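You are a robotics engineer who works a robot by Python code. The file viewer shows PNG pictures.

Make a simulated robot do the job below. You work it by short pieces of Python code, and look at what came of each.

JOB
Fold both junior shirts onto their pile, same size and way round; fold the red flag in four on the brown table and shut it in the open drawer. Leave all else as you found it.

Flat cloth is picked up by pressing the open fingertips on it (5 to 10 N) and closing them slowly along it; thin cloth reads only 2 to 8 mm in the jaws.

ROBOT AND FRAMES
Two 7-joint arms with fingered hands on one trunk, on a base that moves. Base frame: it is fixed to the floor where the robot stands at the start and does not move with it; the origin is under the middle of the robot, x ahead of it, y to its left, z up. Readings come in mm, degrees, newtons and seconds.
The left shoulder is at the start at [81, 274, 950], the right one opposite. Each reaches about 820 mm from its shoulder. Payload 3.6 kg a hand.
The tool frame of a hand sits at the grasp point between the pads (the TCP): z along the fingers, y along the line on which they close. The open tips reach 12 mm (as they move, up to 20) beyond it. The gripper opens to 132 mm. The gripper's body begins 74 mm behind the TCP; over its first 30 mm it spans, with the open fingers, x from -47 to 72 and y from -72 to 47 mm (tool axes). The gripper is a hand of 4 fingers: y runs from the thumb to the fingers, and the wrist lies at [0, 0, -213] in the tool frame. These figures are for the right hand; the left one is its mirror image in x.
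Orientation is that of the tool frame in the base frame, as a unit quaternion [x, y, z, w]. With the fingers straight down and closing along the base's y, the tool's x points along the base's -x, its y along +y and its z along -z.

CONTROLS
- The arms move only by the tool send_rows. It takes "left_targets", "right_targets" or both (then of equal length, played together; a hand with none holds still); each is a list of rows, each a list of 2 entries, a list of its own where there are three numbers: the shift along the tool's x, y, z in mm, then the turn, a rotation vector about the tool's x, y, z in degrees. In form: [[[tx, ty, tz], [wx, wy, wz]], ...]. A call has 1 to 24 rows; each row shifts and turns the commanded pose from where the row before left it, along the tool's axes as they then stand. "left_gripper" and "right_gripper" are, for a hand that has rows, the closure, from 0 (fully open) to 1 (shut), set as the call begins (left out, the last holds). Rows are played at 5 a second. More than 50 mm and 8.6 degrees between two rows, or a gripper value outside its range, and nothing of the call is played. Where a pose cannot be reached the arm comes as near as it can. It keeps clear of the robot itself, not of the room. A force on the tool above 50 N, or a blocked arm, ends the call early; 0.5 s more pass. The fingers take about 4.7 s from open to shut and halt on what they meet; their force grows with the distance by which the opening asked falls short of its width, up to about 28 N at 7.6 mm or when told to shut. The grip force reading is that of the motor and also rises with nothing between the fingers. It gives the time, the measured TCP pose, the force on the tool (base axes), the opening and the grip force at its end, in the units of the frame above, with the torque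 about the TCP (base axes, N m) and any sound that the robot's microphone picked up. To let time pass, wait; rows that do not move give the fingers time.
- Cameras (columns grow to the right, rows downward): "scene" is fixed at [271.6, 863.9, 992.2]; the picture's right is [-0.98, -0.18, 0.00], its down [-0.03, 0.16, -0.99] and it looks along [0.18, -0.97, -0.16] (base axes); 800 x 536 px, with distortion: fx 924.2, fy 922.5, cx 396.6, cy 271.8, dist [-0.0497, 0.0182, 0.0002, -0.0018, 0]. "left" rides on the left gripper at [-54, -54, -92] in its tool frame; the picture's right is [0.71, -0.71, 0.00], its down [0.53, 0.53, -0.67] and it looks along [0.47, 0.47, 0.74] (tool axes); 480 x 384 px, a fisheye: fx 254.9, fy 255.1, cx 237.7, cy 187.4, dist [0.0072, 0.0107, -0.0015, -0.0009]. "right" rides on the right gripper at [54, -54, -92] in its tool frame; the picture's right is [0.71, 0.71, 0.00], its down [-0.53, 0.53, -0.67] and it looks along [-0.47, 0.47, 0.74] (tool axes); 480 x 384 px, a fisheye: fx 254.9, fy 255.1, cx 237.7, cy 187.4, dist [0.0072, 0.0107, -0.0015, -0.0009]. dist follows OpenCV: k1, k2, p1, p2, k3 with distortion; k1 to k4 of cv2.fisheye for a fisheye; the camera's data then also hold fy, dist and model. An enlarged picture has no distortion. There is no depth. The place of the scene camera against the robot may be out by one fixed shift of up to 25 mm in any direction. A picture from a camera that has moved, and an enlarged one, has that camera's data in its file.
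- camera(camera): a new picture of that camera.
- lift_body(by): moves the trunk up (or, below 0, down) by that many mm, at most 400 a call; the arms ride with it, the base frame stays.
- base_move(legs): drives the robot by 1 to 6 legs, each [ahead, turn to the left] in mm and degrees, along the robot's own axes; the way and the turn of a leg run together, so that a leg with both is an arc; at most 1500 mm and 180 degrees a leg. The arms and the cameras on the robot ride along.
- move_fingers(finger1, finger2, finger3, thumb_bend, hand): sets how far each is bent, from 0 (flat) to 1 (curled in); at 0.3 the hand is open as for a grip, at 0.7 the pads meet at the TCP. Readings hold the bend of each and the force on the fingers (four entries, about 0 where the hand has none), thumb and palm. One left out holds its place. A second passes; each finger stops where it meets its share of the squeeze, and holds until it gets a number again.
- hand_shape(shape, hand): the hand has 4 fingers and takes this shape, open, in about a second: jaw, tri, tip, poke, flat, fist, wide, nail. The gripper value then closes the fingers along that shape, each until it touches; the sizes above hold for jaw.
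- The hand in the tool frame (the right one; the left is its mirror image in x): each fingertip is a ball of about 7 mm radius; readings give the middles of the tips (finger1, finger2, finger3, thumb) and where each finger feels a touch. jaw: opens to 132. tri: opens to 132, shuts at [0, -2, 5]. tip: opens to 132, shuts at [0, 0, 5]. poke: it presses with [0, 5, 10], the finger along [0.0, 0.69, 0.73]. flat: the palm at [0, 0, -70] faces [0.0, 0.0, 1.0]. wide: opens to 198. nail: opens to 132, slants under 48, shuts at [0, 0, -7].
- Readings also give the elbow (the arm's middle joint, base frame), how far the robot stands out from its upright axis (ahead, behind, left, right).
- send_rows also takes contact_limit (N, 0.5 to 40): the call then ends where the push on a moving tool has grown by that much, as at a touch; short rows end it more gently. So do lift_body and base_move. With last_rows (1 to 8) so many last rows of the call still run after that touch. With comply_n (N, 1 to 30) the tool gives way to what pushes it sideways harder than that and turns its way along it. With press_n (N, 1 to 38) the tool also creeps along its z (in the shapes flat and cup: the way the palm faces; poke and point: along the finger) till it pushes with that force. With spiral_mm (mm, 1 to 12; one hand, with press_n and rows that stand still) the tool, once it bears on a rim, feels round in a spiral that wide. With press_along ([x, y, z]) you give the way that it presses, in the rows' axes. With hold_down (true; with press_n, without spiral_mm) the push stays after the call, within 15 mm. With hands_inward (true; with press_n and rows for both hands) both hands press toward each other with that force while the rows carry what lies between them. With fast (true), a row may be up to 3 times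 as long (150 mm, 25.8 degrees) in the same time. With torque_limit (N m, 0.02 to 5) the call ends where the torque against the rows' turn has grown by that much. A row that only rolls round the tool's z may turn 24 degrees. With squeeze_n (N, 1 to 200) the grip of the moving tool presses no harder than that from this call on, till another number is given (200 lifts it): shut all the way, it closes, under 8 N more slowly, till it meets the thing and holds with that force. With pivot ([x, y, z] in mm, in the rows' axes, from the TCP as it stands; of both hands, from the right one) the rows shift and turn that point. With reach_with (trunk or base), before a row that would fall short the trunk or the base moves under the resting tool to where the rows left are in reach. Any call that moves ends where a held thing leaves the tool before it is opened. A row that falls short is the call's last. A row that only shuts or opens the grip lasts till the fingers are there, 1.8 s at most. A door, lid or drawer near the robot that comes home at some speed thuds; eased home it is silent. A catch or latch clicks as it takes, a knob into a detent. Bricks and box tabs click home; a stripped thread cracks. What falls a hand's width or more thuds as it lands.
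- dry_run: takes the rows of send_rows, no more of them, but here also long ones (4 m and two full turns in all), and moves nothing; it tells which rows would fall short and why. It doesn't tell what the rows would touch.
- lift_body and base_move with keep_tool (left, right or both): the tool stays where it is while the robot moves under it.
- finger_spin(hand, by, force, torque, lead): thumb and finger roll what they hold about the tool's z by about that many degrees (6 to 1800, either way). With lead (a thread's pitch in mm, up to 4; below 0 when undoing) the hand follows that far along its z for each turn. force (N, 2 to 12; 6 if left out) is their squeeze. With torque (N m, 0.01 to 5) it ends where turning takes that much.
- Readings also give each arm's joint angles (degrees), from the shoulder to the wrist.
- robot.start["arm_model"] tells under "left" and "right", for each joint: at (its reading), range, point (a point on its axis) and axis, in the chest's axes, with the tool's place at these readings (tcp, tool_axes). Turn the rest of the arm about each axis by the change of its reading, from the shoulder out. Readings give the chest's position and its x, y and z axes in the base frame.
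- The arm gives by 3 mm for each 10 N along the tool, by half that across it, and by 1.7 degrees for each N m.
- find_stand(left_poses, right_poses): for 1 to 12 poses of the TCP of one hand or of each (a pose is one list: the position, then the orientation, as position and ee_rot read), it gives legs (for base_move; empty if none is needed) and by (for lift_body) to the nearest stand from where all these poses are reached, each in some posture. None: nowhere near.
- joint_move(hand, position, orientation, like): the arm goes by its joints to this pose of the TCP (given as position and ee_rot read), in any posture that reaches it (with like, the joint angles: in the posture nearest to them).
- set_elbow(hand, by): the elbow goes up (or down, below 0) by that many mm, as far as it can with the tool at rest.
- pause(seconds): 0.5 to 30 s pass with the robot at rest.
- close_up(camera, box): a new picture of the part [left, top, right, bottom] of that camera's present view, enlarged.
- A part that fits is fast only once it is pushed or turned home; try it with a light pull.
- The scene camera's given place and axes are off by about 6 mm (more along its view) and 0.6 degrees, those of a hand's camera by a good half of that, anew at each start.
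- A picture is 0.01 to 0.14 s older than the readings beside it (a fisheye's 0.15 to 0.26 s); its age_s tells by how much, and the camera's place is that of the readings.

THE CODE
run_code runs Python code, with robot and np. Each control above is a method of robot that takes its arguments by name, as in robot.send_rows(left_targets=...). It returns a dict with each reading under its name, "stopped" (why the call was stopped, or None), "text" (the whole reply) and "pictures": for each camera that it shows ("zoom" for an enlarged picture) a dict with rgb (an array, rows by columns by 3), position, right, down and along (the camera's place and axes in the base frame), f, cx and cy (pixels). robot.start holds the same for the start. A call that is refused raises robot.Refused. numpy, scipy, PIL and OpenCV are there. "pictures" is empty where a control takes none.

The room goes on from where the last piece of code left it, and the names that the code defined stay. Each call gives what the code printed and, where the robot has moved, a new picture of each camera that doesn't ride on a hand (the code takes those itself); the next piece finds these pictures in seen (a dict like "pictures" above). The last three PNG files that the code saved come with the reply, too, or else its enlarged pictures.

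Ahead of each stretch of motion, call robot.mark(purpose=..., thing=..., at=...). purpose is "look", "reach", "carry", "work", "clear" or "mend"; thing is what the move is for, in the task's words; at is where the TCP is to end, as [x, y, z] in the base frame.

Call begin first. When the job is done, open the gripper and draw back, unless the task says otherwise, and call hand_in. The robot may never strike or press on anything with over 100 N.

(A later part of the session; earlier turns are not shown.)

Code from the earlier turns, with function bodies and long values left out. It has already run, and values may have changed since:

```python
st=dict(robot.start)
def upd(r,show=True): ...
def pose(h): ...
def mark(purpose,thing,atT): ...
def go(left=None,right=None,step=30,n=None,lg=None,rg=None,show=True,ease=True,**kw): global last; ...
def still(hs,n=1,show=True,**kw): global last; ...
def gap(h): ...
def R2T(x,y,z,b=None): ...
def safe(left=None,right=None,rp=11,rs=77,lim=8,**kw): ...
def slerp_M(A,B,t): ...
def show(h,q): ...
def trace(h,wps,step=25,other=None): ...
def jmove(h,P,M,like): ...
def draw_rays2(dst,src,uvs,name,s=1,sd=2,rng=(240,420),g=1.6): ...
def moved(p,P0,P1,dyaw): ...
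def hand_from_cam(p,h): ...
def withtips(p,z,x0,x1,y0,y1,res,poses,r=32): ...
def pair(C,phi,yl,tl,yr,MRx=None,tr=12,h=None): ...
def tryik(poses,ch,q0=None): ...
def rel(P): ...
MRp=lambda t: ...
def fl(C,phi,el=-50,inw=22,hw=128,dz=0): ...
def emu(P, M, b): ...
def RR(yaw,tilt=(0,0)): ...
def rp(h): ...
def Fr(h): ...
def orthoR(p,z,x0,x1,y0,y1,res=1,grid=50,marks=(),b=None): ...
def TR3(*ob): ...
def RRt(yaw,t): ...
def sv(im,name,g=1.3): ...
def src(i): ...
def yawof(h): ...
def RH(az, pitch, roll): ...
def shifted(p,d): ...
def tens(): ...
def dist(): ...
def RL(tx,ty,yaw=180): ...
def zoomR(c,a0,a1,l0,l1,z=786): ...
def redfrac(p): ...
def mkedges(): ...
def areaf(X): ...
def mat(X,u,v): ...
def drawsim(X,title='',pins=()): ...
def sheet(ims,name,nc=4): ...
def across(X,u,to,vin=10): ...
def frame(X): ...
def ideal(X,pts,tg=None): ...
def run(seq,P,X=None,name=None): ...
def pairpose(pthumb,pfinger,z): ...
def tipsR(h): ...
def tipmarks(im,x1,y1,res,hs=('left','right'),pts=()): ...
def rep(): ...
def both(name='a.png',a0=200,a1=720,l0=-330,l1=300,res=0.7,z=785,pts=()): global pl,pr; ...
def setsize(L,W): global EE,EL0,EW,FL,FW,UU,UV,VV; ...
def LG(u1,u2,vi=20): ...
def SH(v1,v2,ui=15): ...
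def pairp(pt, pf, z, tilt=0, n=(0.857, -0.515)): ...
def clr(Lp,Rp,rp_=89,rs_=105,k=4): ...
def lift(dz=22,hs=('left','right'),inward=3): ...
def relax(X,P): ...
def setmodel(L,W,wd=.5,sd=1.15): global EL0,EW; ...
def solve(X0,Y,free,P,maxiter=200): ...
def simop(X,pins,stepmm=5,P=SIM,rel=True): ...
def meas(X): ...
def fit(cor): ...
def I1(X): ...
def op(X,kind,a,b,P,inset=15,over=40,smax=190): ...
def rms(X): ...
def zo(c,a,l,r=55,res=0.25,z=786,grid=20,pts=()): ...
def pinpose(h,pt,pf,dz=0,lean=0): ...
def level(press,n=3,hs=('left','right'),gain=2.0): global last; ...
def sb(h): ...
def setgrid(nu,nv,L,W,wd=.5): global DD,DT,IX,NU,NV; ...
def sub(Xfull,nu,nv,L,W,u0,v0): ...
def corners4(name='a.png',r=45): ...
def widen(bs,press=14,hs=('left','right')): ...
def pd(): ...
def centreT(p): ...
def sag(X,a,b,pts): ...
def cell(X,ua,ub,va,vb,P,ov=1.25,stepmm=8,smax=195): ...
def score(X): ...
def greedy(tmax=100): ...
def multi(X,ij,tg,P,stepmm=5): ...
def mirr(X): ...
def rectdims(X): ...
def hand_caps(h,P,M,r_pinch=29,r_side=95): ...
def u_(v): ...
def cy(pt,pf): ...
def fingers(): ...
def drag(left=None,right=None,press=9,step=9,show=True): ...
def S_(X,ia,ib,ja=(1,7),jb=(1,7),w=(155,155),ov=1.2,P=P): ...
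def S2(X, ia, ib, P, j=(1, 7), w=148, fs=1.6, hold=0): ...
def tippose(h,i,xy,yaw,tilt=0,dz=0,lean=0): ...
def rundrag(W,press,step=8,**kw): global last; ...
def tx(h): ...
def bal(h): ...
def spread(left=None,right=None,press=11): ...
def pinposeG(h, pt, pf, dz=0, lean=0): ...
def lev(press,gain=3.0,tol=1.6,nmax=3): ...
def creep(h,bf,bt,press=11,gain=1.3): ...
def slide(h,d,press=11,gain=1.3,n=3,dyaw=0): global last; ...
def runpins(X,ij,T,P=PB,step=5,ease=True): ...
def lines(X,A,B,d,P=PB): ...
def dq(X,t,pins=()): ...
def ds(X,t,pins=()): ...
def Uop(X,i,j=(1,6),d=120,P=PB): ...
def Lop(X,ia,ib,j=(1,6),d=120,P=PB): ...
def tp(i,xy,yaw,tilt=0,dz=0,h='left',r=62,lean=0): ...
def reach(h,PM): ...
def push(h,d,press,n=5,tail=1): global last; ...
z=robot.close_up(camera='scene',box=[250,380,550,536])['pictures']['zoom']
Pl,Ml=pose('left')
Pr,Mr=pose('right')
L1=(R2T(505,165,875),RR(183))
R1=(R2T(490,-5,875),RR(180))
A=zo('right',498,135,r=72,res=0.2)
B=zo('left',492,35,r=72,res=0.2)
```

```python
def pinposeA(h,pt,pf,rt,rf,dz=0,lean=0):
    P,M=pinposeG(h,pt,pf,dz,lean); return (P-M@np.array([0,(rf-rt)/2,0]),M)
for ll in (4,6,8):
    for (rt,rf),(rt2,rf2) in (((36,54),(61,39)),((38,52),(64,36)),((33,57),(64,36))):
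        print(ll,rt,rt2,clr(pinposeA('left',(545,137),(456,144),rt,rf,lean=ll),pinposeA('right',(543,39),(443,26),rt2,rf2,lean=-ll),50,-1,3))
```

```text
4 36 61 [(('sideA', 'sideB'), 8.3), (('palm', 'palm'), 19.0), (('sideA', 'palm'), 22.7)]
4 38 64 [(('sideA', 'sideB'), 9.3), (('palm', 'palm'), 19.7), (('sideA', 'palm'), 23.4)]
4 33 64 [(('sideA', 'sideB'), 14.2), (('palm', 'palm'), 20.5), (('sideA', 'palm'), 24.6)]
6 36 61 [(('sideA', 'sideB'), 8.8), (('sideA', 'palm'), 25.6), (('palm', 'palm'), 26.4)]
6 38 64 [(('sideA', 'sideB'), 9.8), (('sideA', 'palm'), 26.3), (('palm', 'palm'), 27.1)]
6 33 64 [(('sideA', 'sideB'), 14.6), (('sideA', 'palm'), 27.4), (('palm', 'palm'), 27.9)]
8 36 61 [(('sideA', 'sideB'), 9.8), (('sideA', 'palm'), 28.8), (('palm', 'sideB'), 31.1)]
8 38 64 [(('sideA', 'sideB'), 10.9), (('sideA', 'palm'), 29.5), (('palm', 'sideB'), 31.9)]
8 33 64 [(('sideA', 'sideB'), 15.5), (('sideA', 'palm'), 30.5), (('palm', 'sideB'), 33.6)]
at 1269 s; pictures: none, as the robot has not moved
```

```python
mark('reach','red flag',R2T(512,141,794))
upd(robot.move_fingers(finger2=0.39,thumb_bend=0.535,hand='left'),False); upd(robot.move_fingers(finger2=0.51,thumb_bend=0.35,hand='right'),False)
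print(gap('left'),gap('right'),st['left_fingertips'],st['right_fingertips'])
L1=pinpose('left',(545,137),(456,144),dz=20,lean=4); R1=pinpose('right',(543,39),(443,26),dz=20,lean=-4)
r=safe(left=[L1],right=[R1],**fingers(),contact_limit=6)
A=zo('left',498,135,r=72,res=0.2); B=zo('right',492,35,r=72,res=0.2)
sv(np.hstack([A,B]),'a.png',1.25)
```

```text
92.6 103.9 [[-20.5, 0.6, -26.7], [-0.2, 58.2, 5.3], [19.0, 0.8, -26.1], [-0.1, -34.4, 5.6]] [[19.3, 0.1, -26.8], [1.1, 39.1, 5.9], [-18.6, 0.2, -26.9], [0.3, -64.8, 4.9]]
n 3 hands (12.3, 'sideA', 'sideB', 2) arms (52.5, 'fore', 'wrist', 2) ik err 0.0 q end {'left': [78, 40, -74, 84, -94, 80, 54], 'right': [89, 15, -82, 69, -89, 77, 63]}
[2 rows] every row is in reach
t=1274.0 stop=None baseT=[-353.2  697.6   -0.8] chestz=1090.8
 left: T=[160.7 830.  812.8] z_ax=[-0.   -0.07 -1.  ] y_ax=[-1.    0.09 -0.01] F=[-0.9  0.3  0.2] open=36.8 ff=0.1 q=[78, 40, -74, 85, -94, 80, 55]
 right: T=[127.3 721.9 815.6] z_ax=[-0.01  0.07 -1.  ] y_ax=[-0.99 -0.12  0.01] F=[-0.9 -0.6 -0.4] open=60.3 ff=0.0 q=[89, 16, -82, 69, -89, 76, 63]
  >> stops so far: 2, the hardest at 73 N
at 1274 s; pictures: scene, a.png
```

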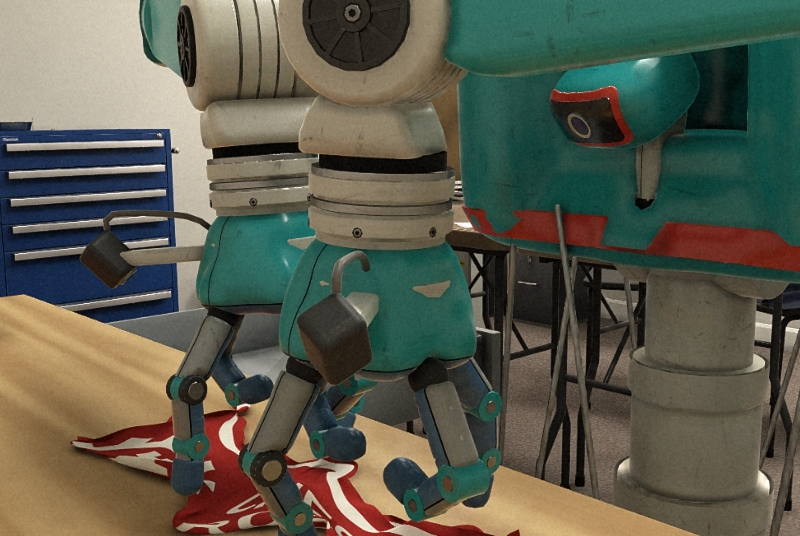

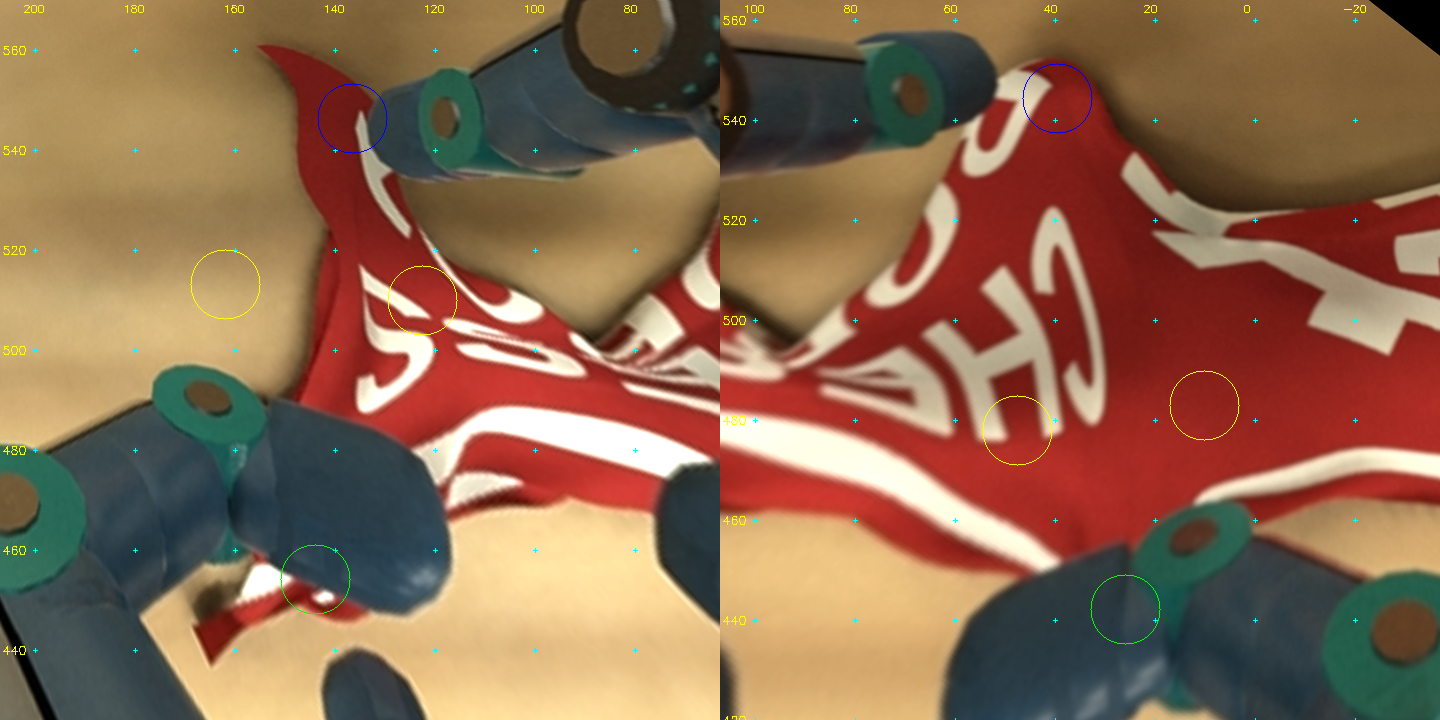

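```python
L1=pinpose('left',(547.5,136),(456,143.5),dz=4,lean=4); R1=pinpose('right',(542,40),(441,27),dz=4,lean=-4)
go(left=[L1],right=[R1],step=10,show=False,contact_limit=6)
mark('work','red flag',R2T(512,198,794))
still(['left','right'],3,show=False,press_n=8); level(12,3,gain=1.2); print(sb('left'),'|',sb('right'))
level(20,3,gain=1.0); level(20,3,gain=0.9); print(sb('left'),'|',sb('right')); rep()
A=zo('left',498,135,r=72,res=0.2); B=zo('right',492,35,r=72,res=0.2)
sv(np.hstack([A,B]),'a.png',1.25)
```

```text
left N11.6 f3.8 t7.8 gap 94 bend [0.76, 0.39, 0.77, 0.53] | right N12.2 f6.5 t5.7 gap 104 bend [0.77, 0.51, 0.76, 0.37]
left N20.0 f8.3 t11.7 gap 95 bend [0.76, 0.38, 0.77, 0.53] | right N18.8 f10.1 t8.7 gap 104 bend [0.77, 0.51, 0.76, 0.37]
None d 111.4 tens (-3.2, -5.4)
  left [514.4 138.1 793.4] yaw 175.1 F [ 1.   3.4 20. ] tq [ 0.03  0.09 -0.04] [0.0, 0.0, 0.0, 0.0, 0.1, 0.0] [0.76, 0.38, 0.77, 0.53] [[515.6, 160.3, 818.6], [454.1, 142.9, 789.4], [512.0, 121.1, 820.8], [548.6, 134.5, 788.4]]
  right [477.4  33.  795.2] yaw 187.6 F [-3.1 -4.3 18.8] tq [ 0.   -0.15 -0.02] [0.0, 0.0, 0.0, 0.0, 0.0, 0.1] [0.77, 0.51, 0.76, 0.37] [[480.3, 12.1, 820.6], [439.2, 29.1, 791.2], [475.2, 49.6, 823.3], [542.6, 42.0, 789.6]]
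at 1279 s; pictures: scene, a.png
```

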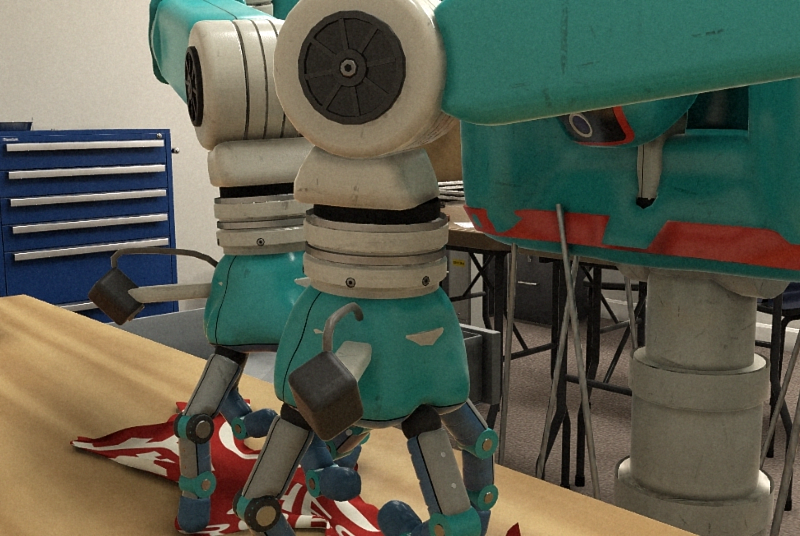

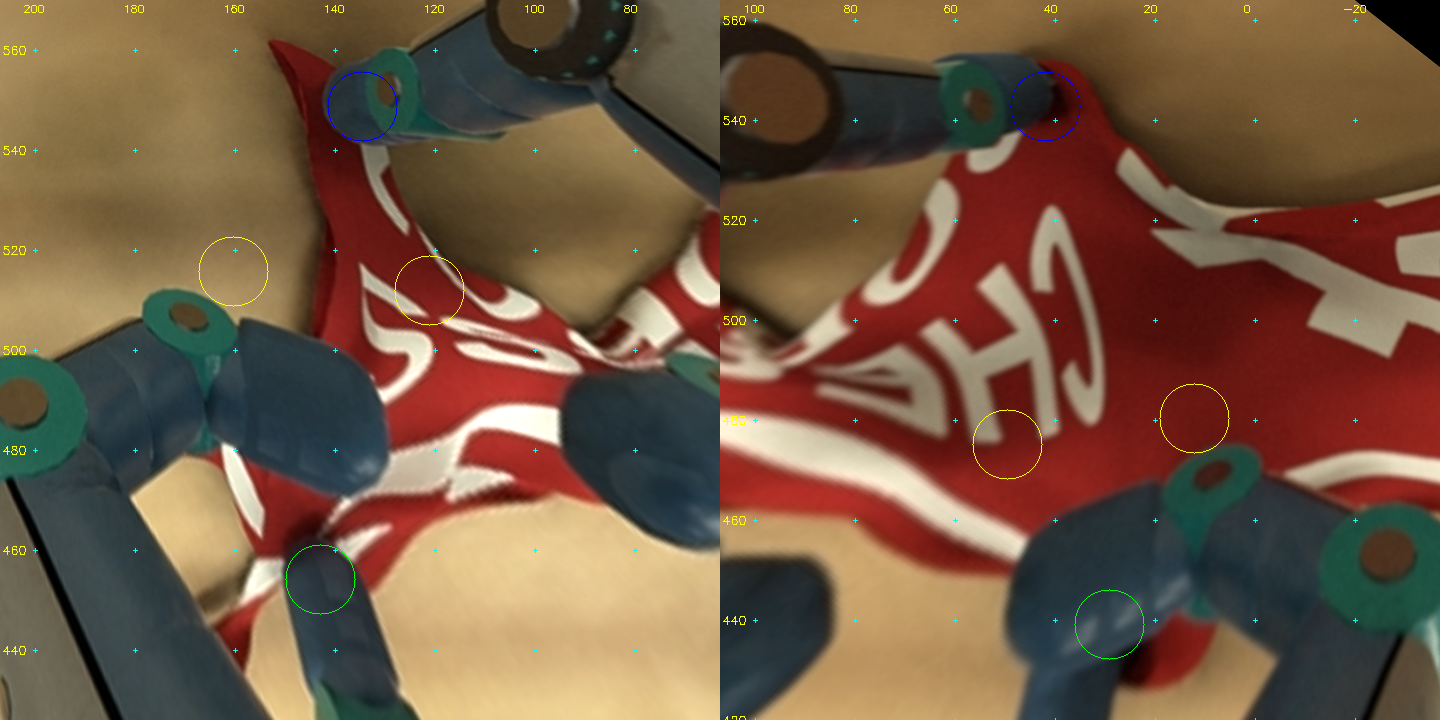

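```python
x=slide('left',(0,35),press=20,gain=0.8,n=6,dyaw=11)
both('b.png',a0=380,a1=620,l0=-160,l1=260,res=0.42)
```

```text
None left N21.2 f8.3 t12.9 gap 92 bend [0.76, 0.37, 0.77, 0.53] thumb [542.8 170.2] finger [451.  160.1] tens (5.9, -2.9) | other right N19.7 f11.1 t8.6 gap 104
at 1281 s; pictures: scene, b.png
```

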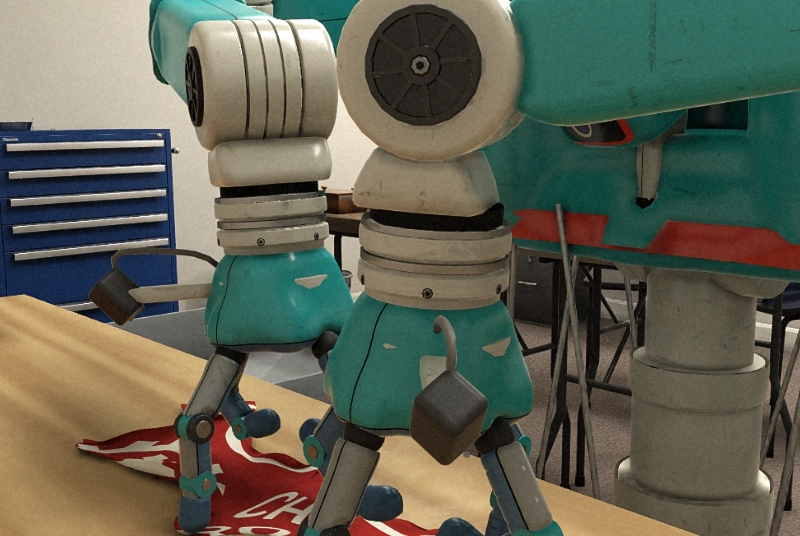

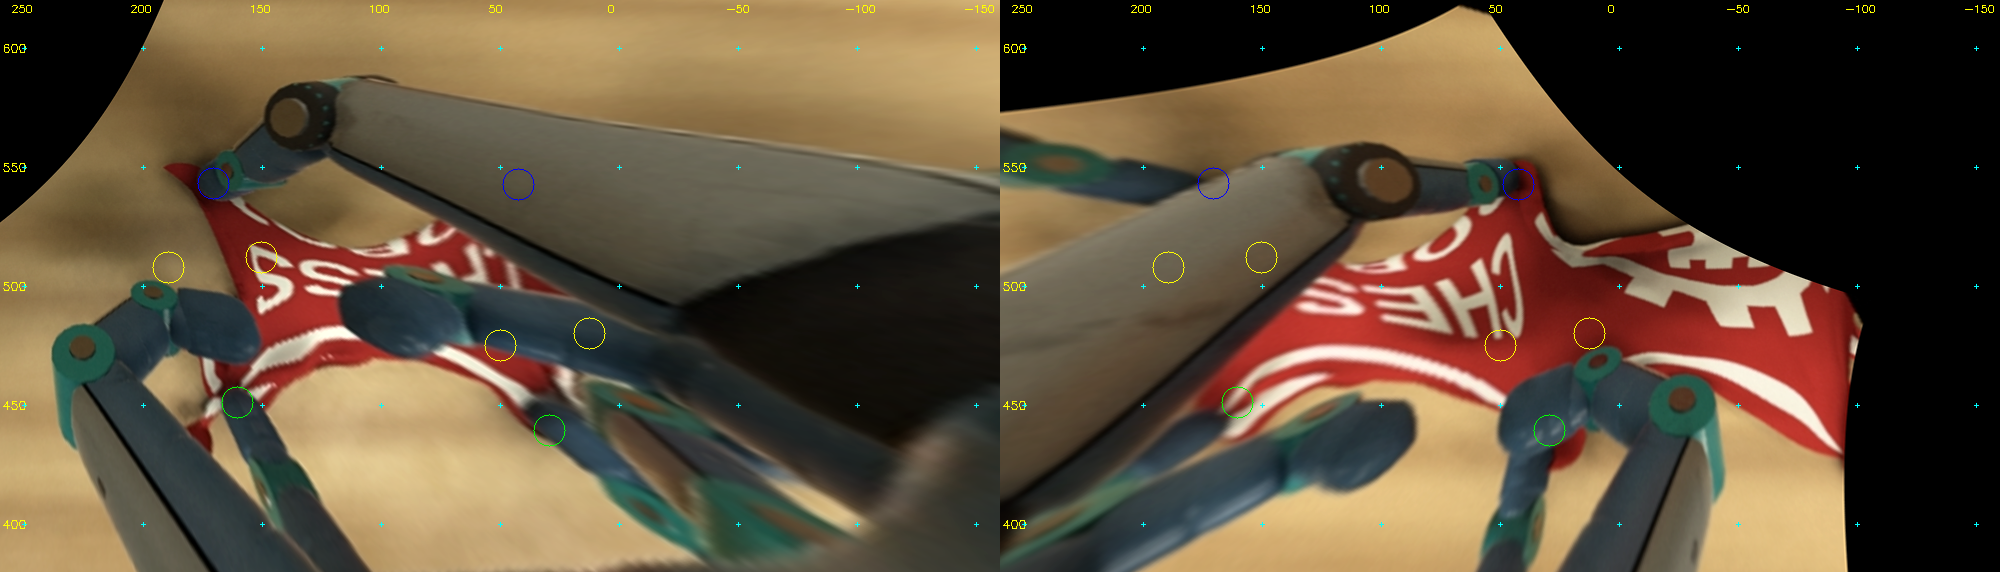

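```python
x=slide('left',(0,30),press=21,gain=0.8,n=5,dyaw=3)
both('b.png',a0=380,a1=620,l0=-160,l1=260,res=0.42)
A=zo('left',498,185,r=72,res=0.2); B=zo('right',492,45,r=72,res=0.2)
sv(np.hstack([A,B]),'a.png',1.25)
```

```text
None left N21.9 f9.3 t12.6 gap 91 bend [0.76, 0.37, 0.77, 0.54] thumb [539.9 197.9] finger [450.1 183.6] tens (9.3, -0.3) | other right N19.2 f9.4 t9.8 gap 103
at 1282 s; pictures: scene, b.png, a.png
```

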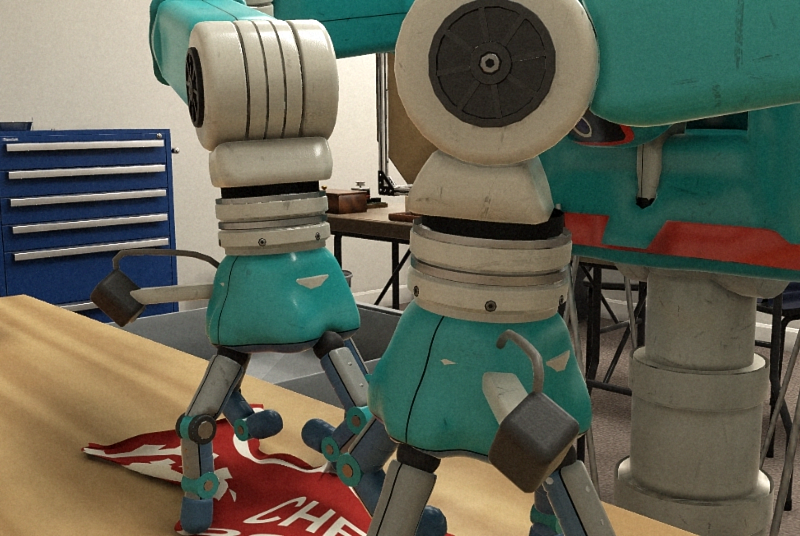

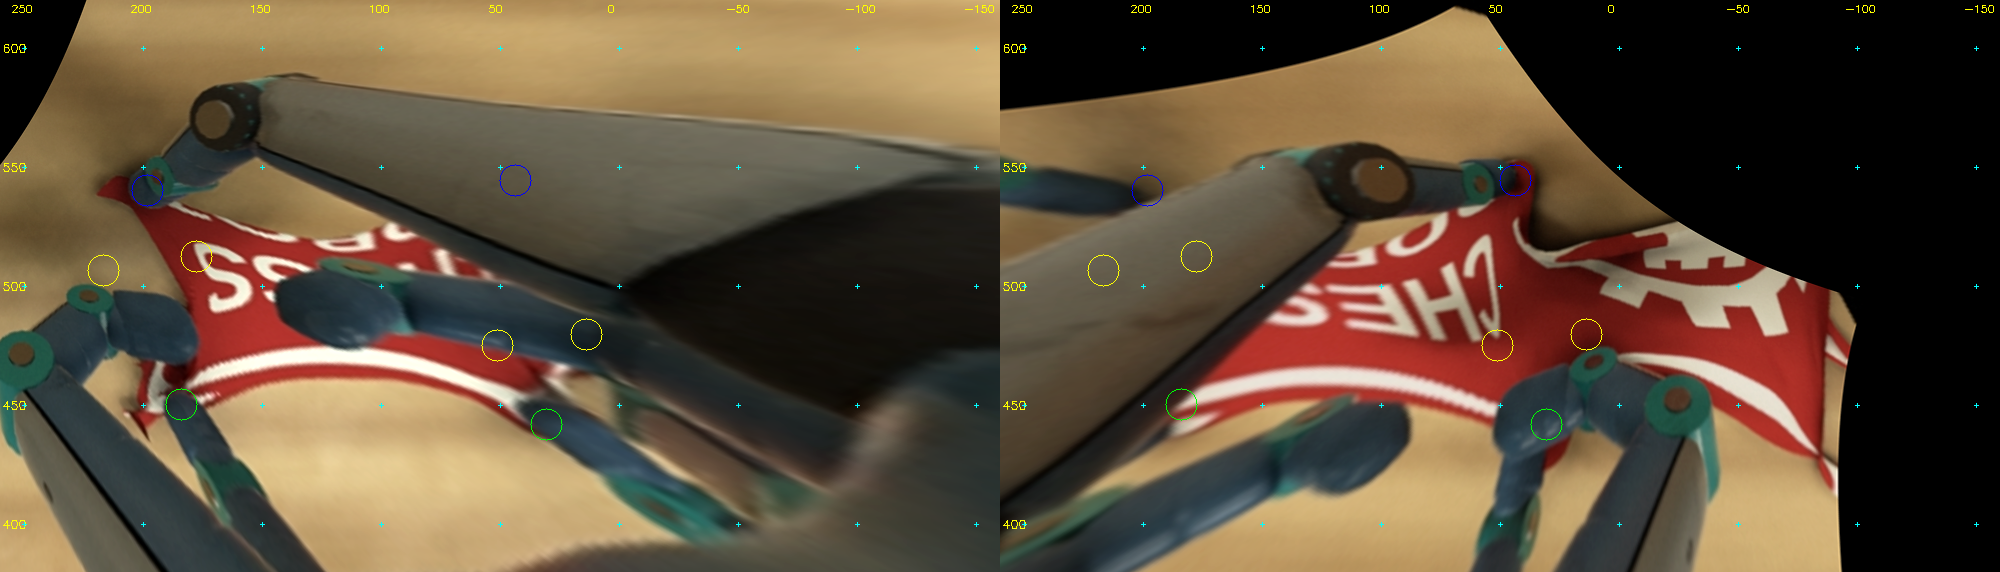

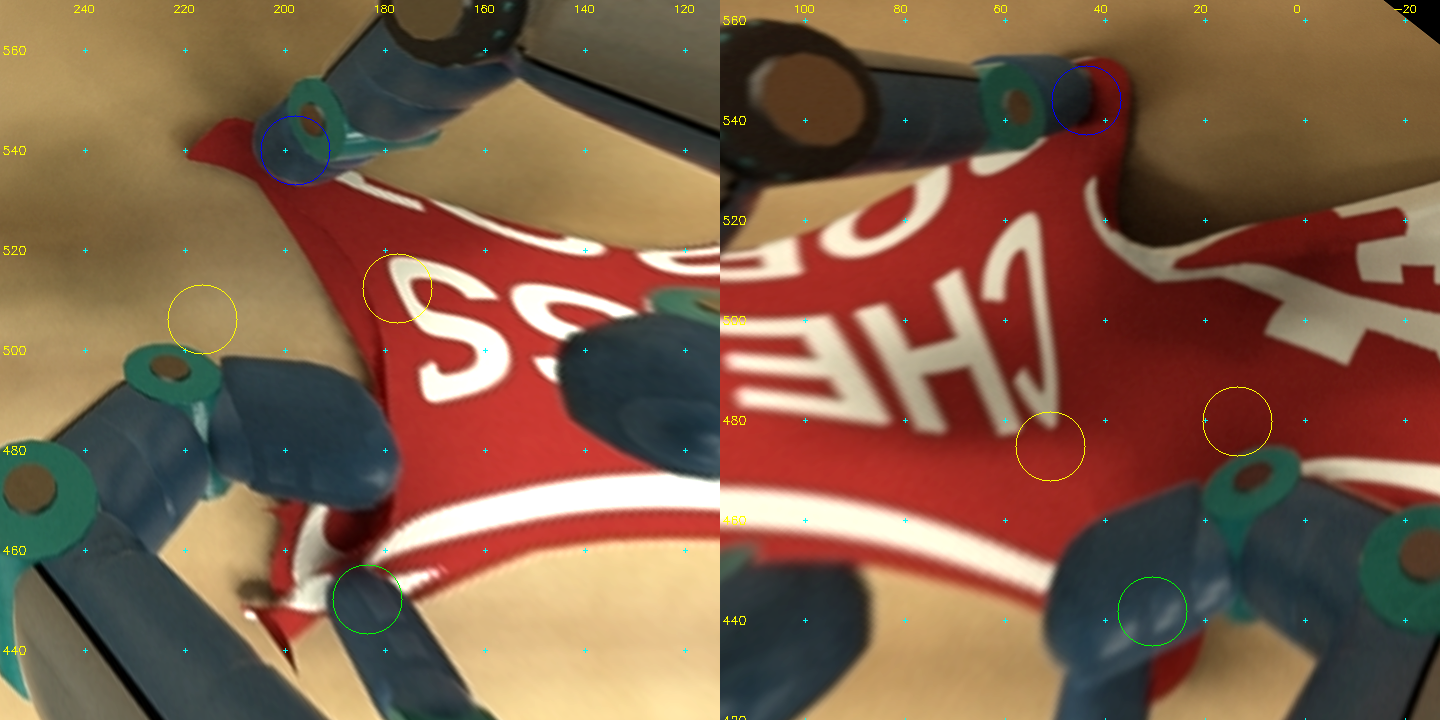

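```python
x=slide('left',(0,21),press=25,gain=0.8,n=4,dyaw=0)
both('b.png',a0=380,a1=620,l0=-160,l1=260,res=0.42)
A=zo('left',498,200,r=72,res=0.2); B=zo('right',492,45,r=72,res=0.2)
sv(np.hstack([A,B]),'a.png',1.25)
```

```text
None left N25.1 f11.4 t13.7 gap 92 bend [0.76, 0.36, 0.77, 0.54] thumb [538.  216.9] finger [447.5 201.7] tens (13.7, 1.5) | other right N24.3 f12.9 t11.4 gap 10
at 1284 s; pictures: scene, b.png, a.png
```

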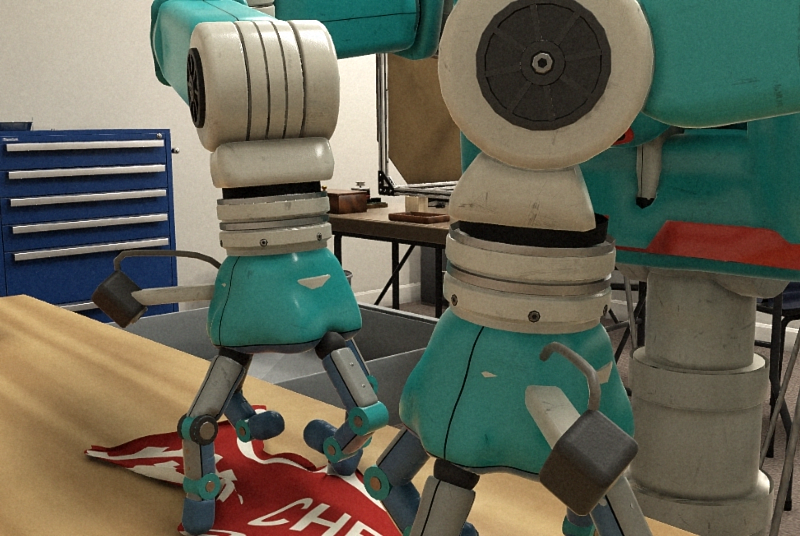

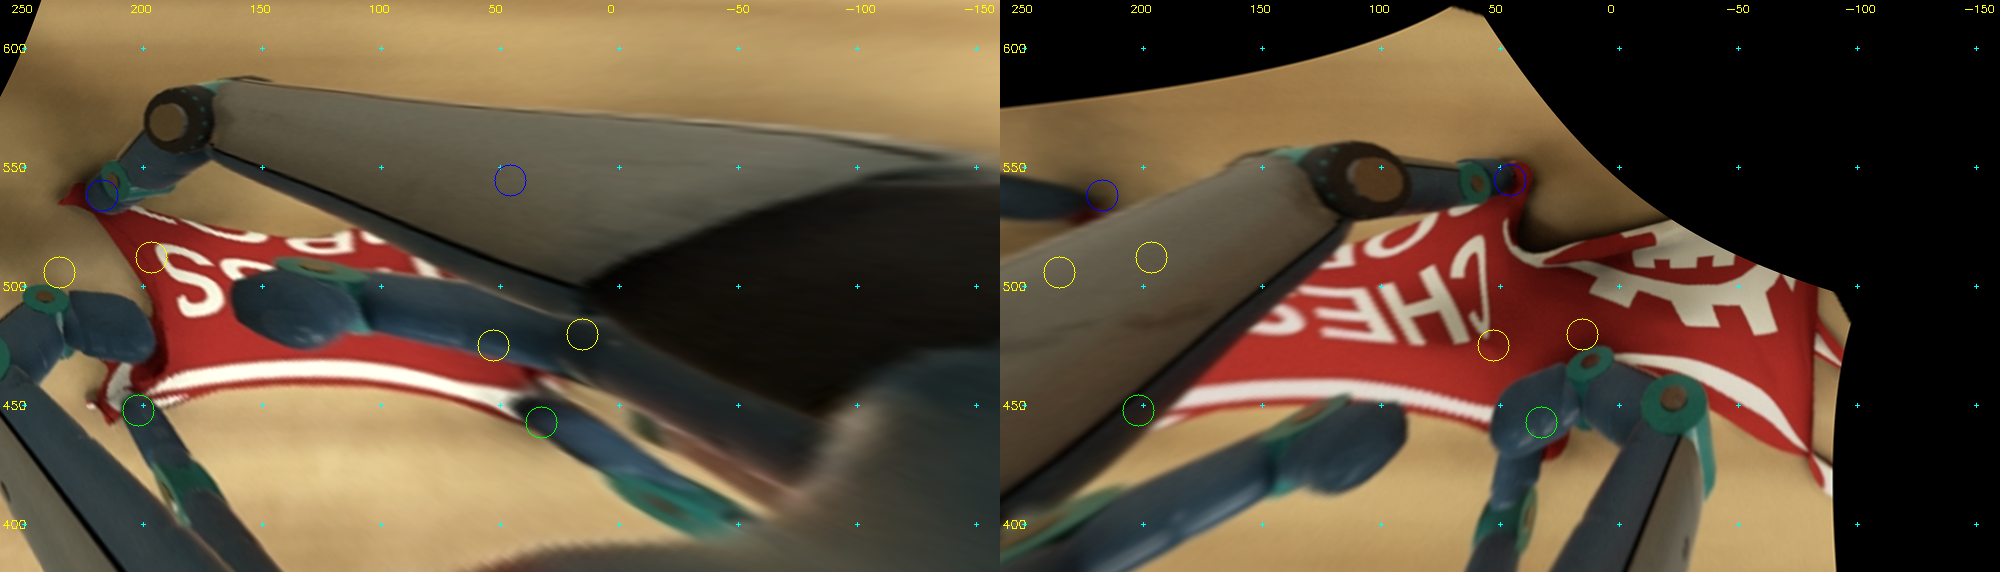

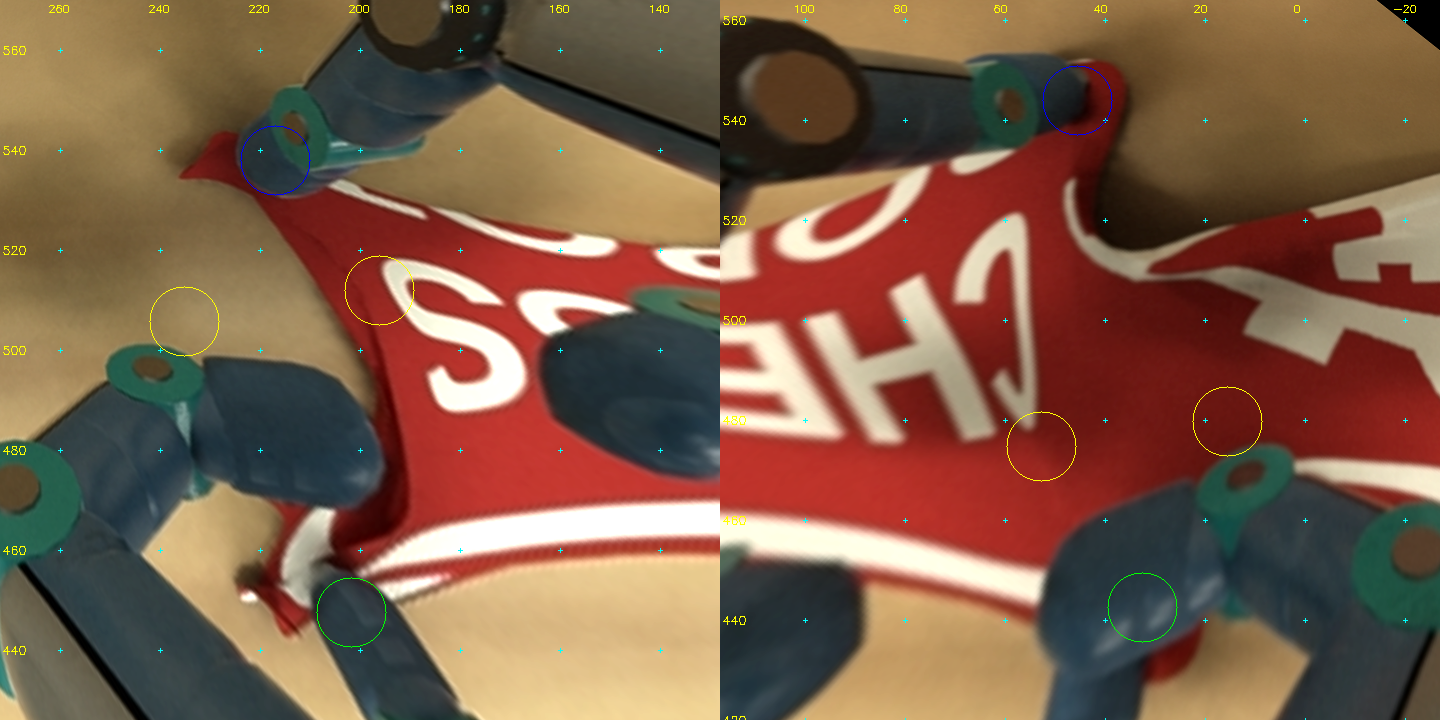

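```python
x=slide('left',(1,15),press=27,gain=0.8,n=3,dyaw=2)
both('b.png',a0=380,a1=620,l0=-160,l1=260,res=0.42)
x=slide('left',(0,-16),press=20,gain=0.5,n=4); rep()
both('a.png',a0=380,a1=620,l0=-160,l1=260,res=0.42)
```

```text
None left N26.8 f11.9 t14.9 gap 90 bend [0.76, 0.35, 0.77, 0.55] thumb [536.6 229.3] finger [448.8 211.7] tens (17.2, 3.5) | other right N26.8 f13.3 t13.5 gap 10
None left N21.4 f9.2 t12.2 gap 90 bend [0.76, 0.36, 0.77, 0.55] thumb [536.7 225.5] finger [448.6 207.8] tens (0.8, 3.1) | other right N21.4 f8.7 t12.7 gap 101
None d 185.2 tens (0.8, 3.1)
  left [510.1 220.5 791.7] yaw 191.3 F [-2.4 -0.1 21.4] tq [-0.13  0.25  0.08] [0.0, 0.0, 0.0, 0.0, 0.0, 0.1] [0.76, 0.36, 0.77, 0.55] [[505.2, 242.4, 816.8], [448.6, 207.8, 788.7], [512.7, 203.7, 819.1], [536.7, 225.5, 789.7]]
  right [477.5  38.2 794.2] yaw 187.4 F [-1.6  3.7 21.4] tq [ 0.14 -0.49 -0.16] [0.1, 0.5, 0.0, 0.1, 0.1, 0.0] [0.77, 0.53, 0.76, 0.38] [[480.1, 16.9, 819.3], [442.8, 33.3, 791.3], [475.2, 54.4, 822.5], [543.0, 46.4, 789.8]]
at 1286 s; pictures: scene, b.png, a.png
```

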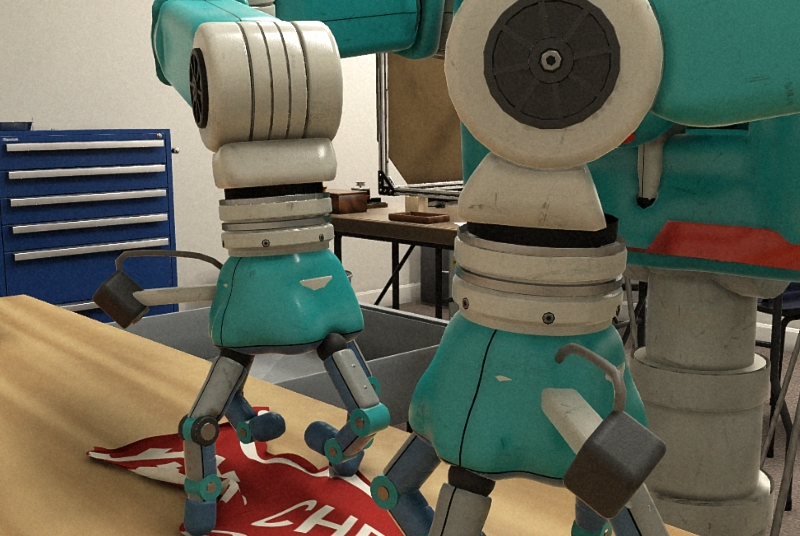

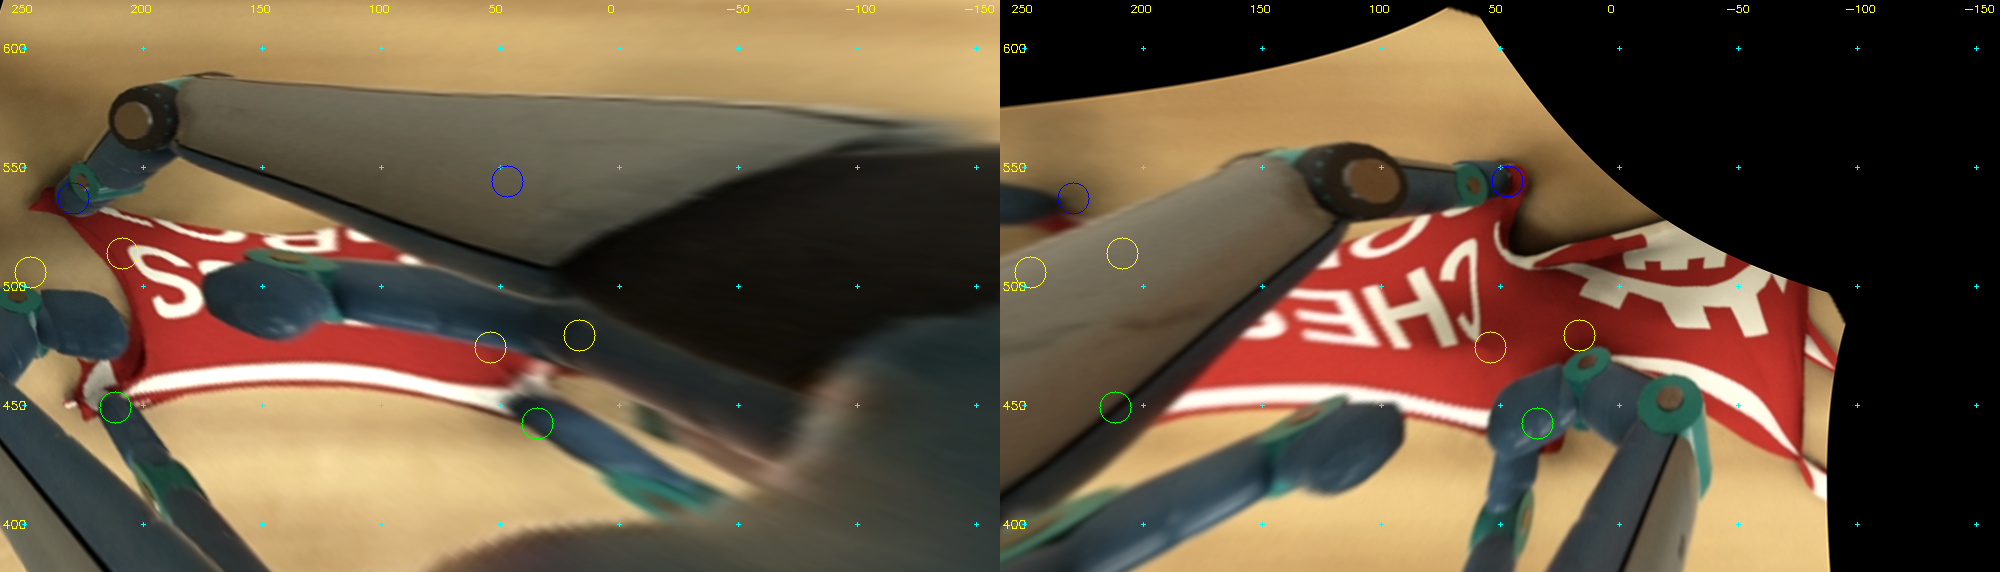

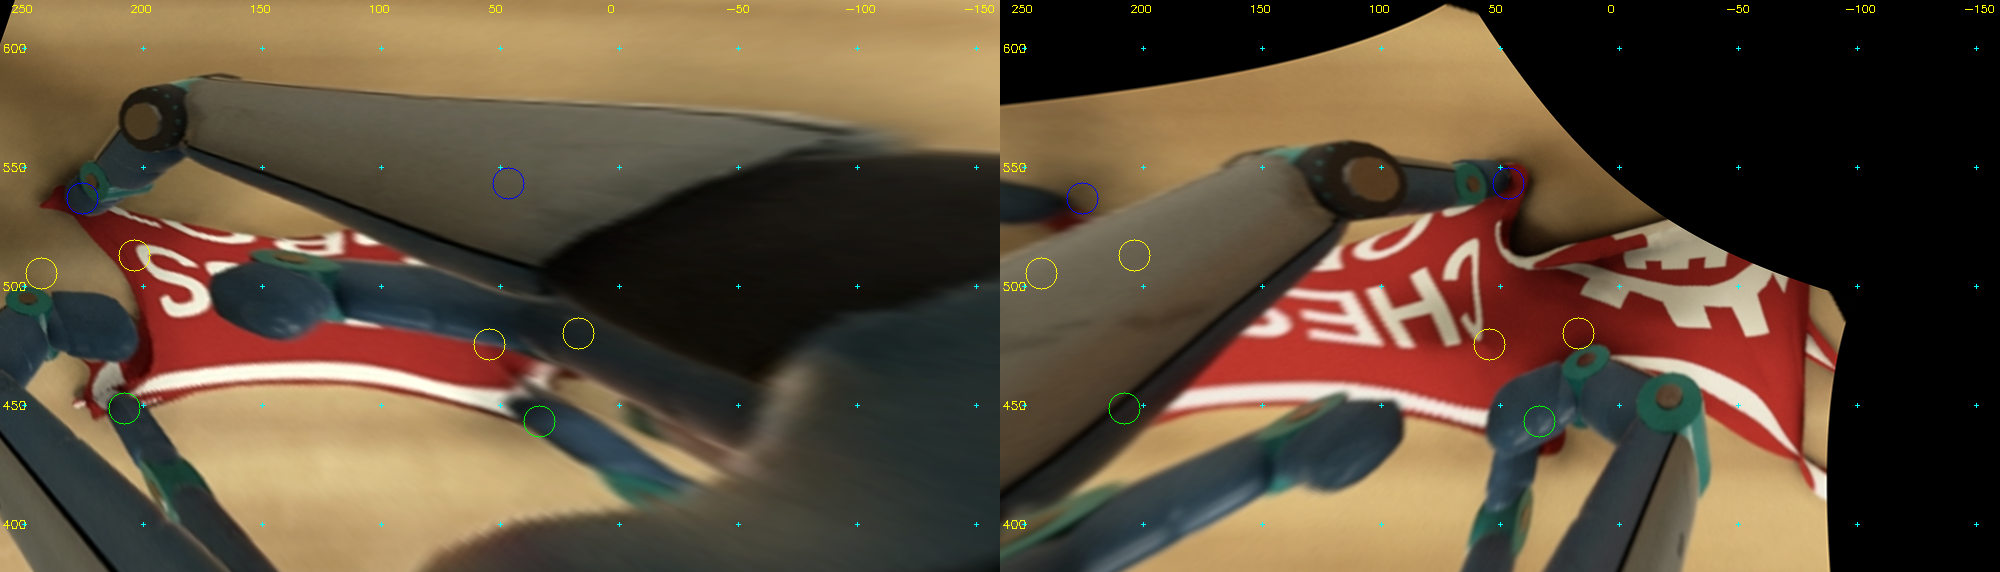

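```python
x=slide('left',(0,-9),press=12,gain=0.5,n=4); x=slide('left',(0,-3),press=4,gain=0.3,n=3); rep()
mark('reach','red flag',R2T(490,-85,860))
lift(22,inward=1)
L1=(R2T(500,75,875),RR(185)); R1=(R2T(485,-110,875),RR(180))
r=safe(left=[L1],right=[R1],**fingers())
both('a.png',a0=380,a1=620,l0=-180,l1=260,res=0.42)
```

```text
None left N12.7 f4.0 t8.7 gap 91 bend [0.76, 0.37, 0.77, 0.54] thumb [540.1 220.3] finger [451. 202.] tens (-1.0, 4.0) | other right N12.5 f4.4 t8.1 gap 100 
None left N3.8 f0.2 t3.6 gap 91 bend [0.76, 0.38, 0.77, 0.54] thumb [542.3 216.8] finger [452.9 199. ] tens (0.7, 1.6) | other right N4.8 f-0.3 t5.1 gap 101 
None d 179.1 tens (0.7, 1.6)
  left [510.3 211.  793.6] yaw 191.2 F [-2.2 -0.3  3.8] tq [-0.11 -0.11  0.01] [0.0, 0.0, 0.0, 0.1, 0.1, 0.0] [0.76, 0.38, 0.77, 0.54] [[505.4, 232.8, 818.8], [452.9, 199.0, 788.9], [512.9, 194.0, 821.0], [542.3, 216.8, 789.8]]
  right [478.7  34.6 795.4] yaw 187.6 F [-1.3  1.9  4.8] tq [ 0.11 -0.32  0.02] [0.1, 0.1, 0.0, 0.0, 0.1, 0.1] [0.77, 0.53, 0.76, 0.37] [[481.5, 13.6, 820.7], [443.6, 30.6, 791.9], [476.5, 51.0, 823.6], [544.1, 43.0, 790.5]]
n 6 hands (52.0, 'sideA', 'sideB', 5) arms (97.6, 'fore', 'wrist', 5) ik err 0.0 q end {'left': [86, 32, -73, 82, -92, 88, 72], 'right': [90, 40, -81, 91, -86, 82, 69]}
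[4 rows] every row is in reach
t=1291.3 stop=None baseT=[-353.2  697.6   -0.8] chestz=1090.8
 left: T=[147.3 765.3 875.7] z_ax=[-0.  0. -1.] y_ax=[-1.   -0.07  0.  ] F=[-1.   0.5  0.6] open=36.5 ff=0.0 q=[86, 32, -73, 82, -92, 89, 72]
 right: T=[129.6 580.6 875.1] z_ax=[ 0.01 -0.   -1.  ] y_ax=[-1.    0.01 -0.01] F=[-1.1 -0.4 -0.5] open=60.3 ff=0.0 q=[90, 40, -81, 91, -87, 82, 69]
  >> stops so far: 2, the hardest at 73 N
at 1291 s; pictures: scene
```

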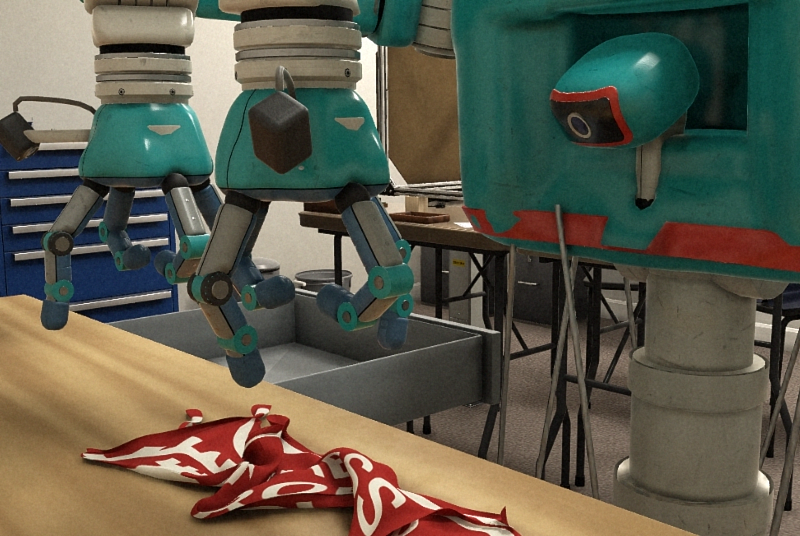

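```python
both('d.png',a0=380,a1=620,l0=-180,l1=260,res=0.42)
z=robot.close_up(camera='scene',box=[60,370,560,536])['pictures']['zoom']; sv(z['rgb'],'c.png',1.3)
rep()
```

```text
None d 185.6 tens (-0.4, -0.5)
  left [499.6  74.7 875.7] yaw 185.0 F [-1.   0.5  0.6] tq [-0.07 -0.17  0.02] [0.0, 0.0, 0.0, 0.0, 0.0, 0.0] [0.76, 0.39, 0.77, 0.53] [[497.2, 95.1, 902.4], [441.9, 69.1, 870.8], [500.4, 55.7, 901.8], [534.7, 77.6, 870.6]]
  right [ 484.4 -110.2  875.1] yaw 180.1 F [-1.  -0.4 -0.5] tq [ 0.05 -0.16  0.01] [0.1, 0.0, 0.1, 0.1, 0.0, 0.1] [0.77, 0.51, 0.76, 0.37] [[484.2, -129.5, 901.9], [447.4, -110.5, 870.2], [484.0, -91.6, 902.0], [549.1, -110.7, 869.9]]
at 1292 s; pictures: c.png
```

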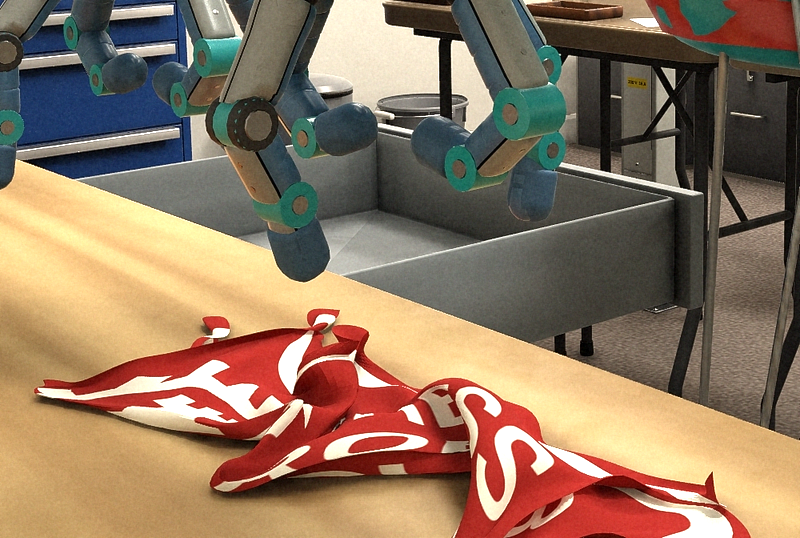

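```python
both('a.png',a0=380,a1=620,l0=-180,l1=260,res=0.5)
```

```text
at 1292 s; pictures: a.png
```

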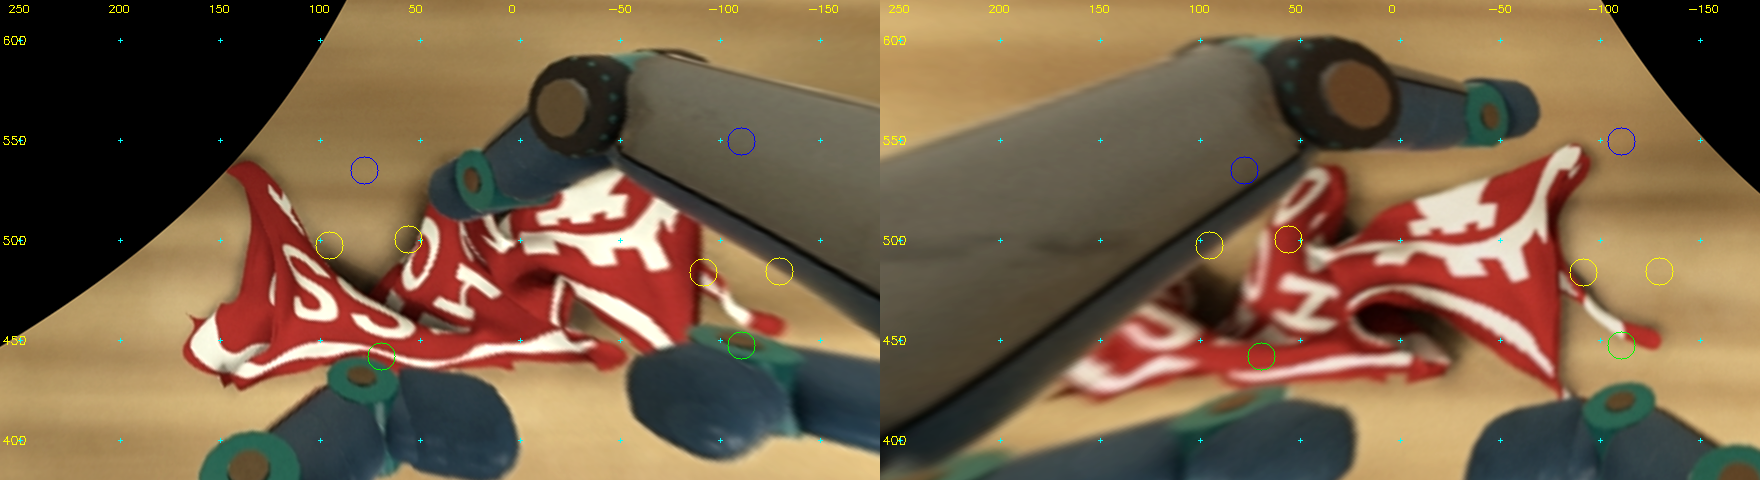

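```python
A=zo('left',485,120,r=75,res=0.2); B=zo('right',485,15,r=75,res=0.2)
sv(np.hstack([A,B]),'a.png',1.25)
A=zo('left',485,15,r=75,res=0.2); B=zo('right',480,-85,r=75,res=0.2)
sv(np.hstack([A,B]),'b.png',1.25)
z=robot.close_up(camera='scene',box=[340,436,540,536])['pictures']['zoom']; sv(z['rgb'],'c.png',1.3)
```

```text
at 1292 s; pictures: a.png, b.png, c.png
```

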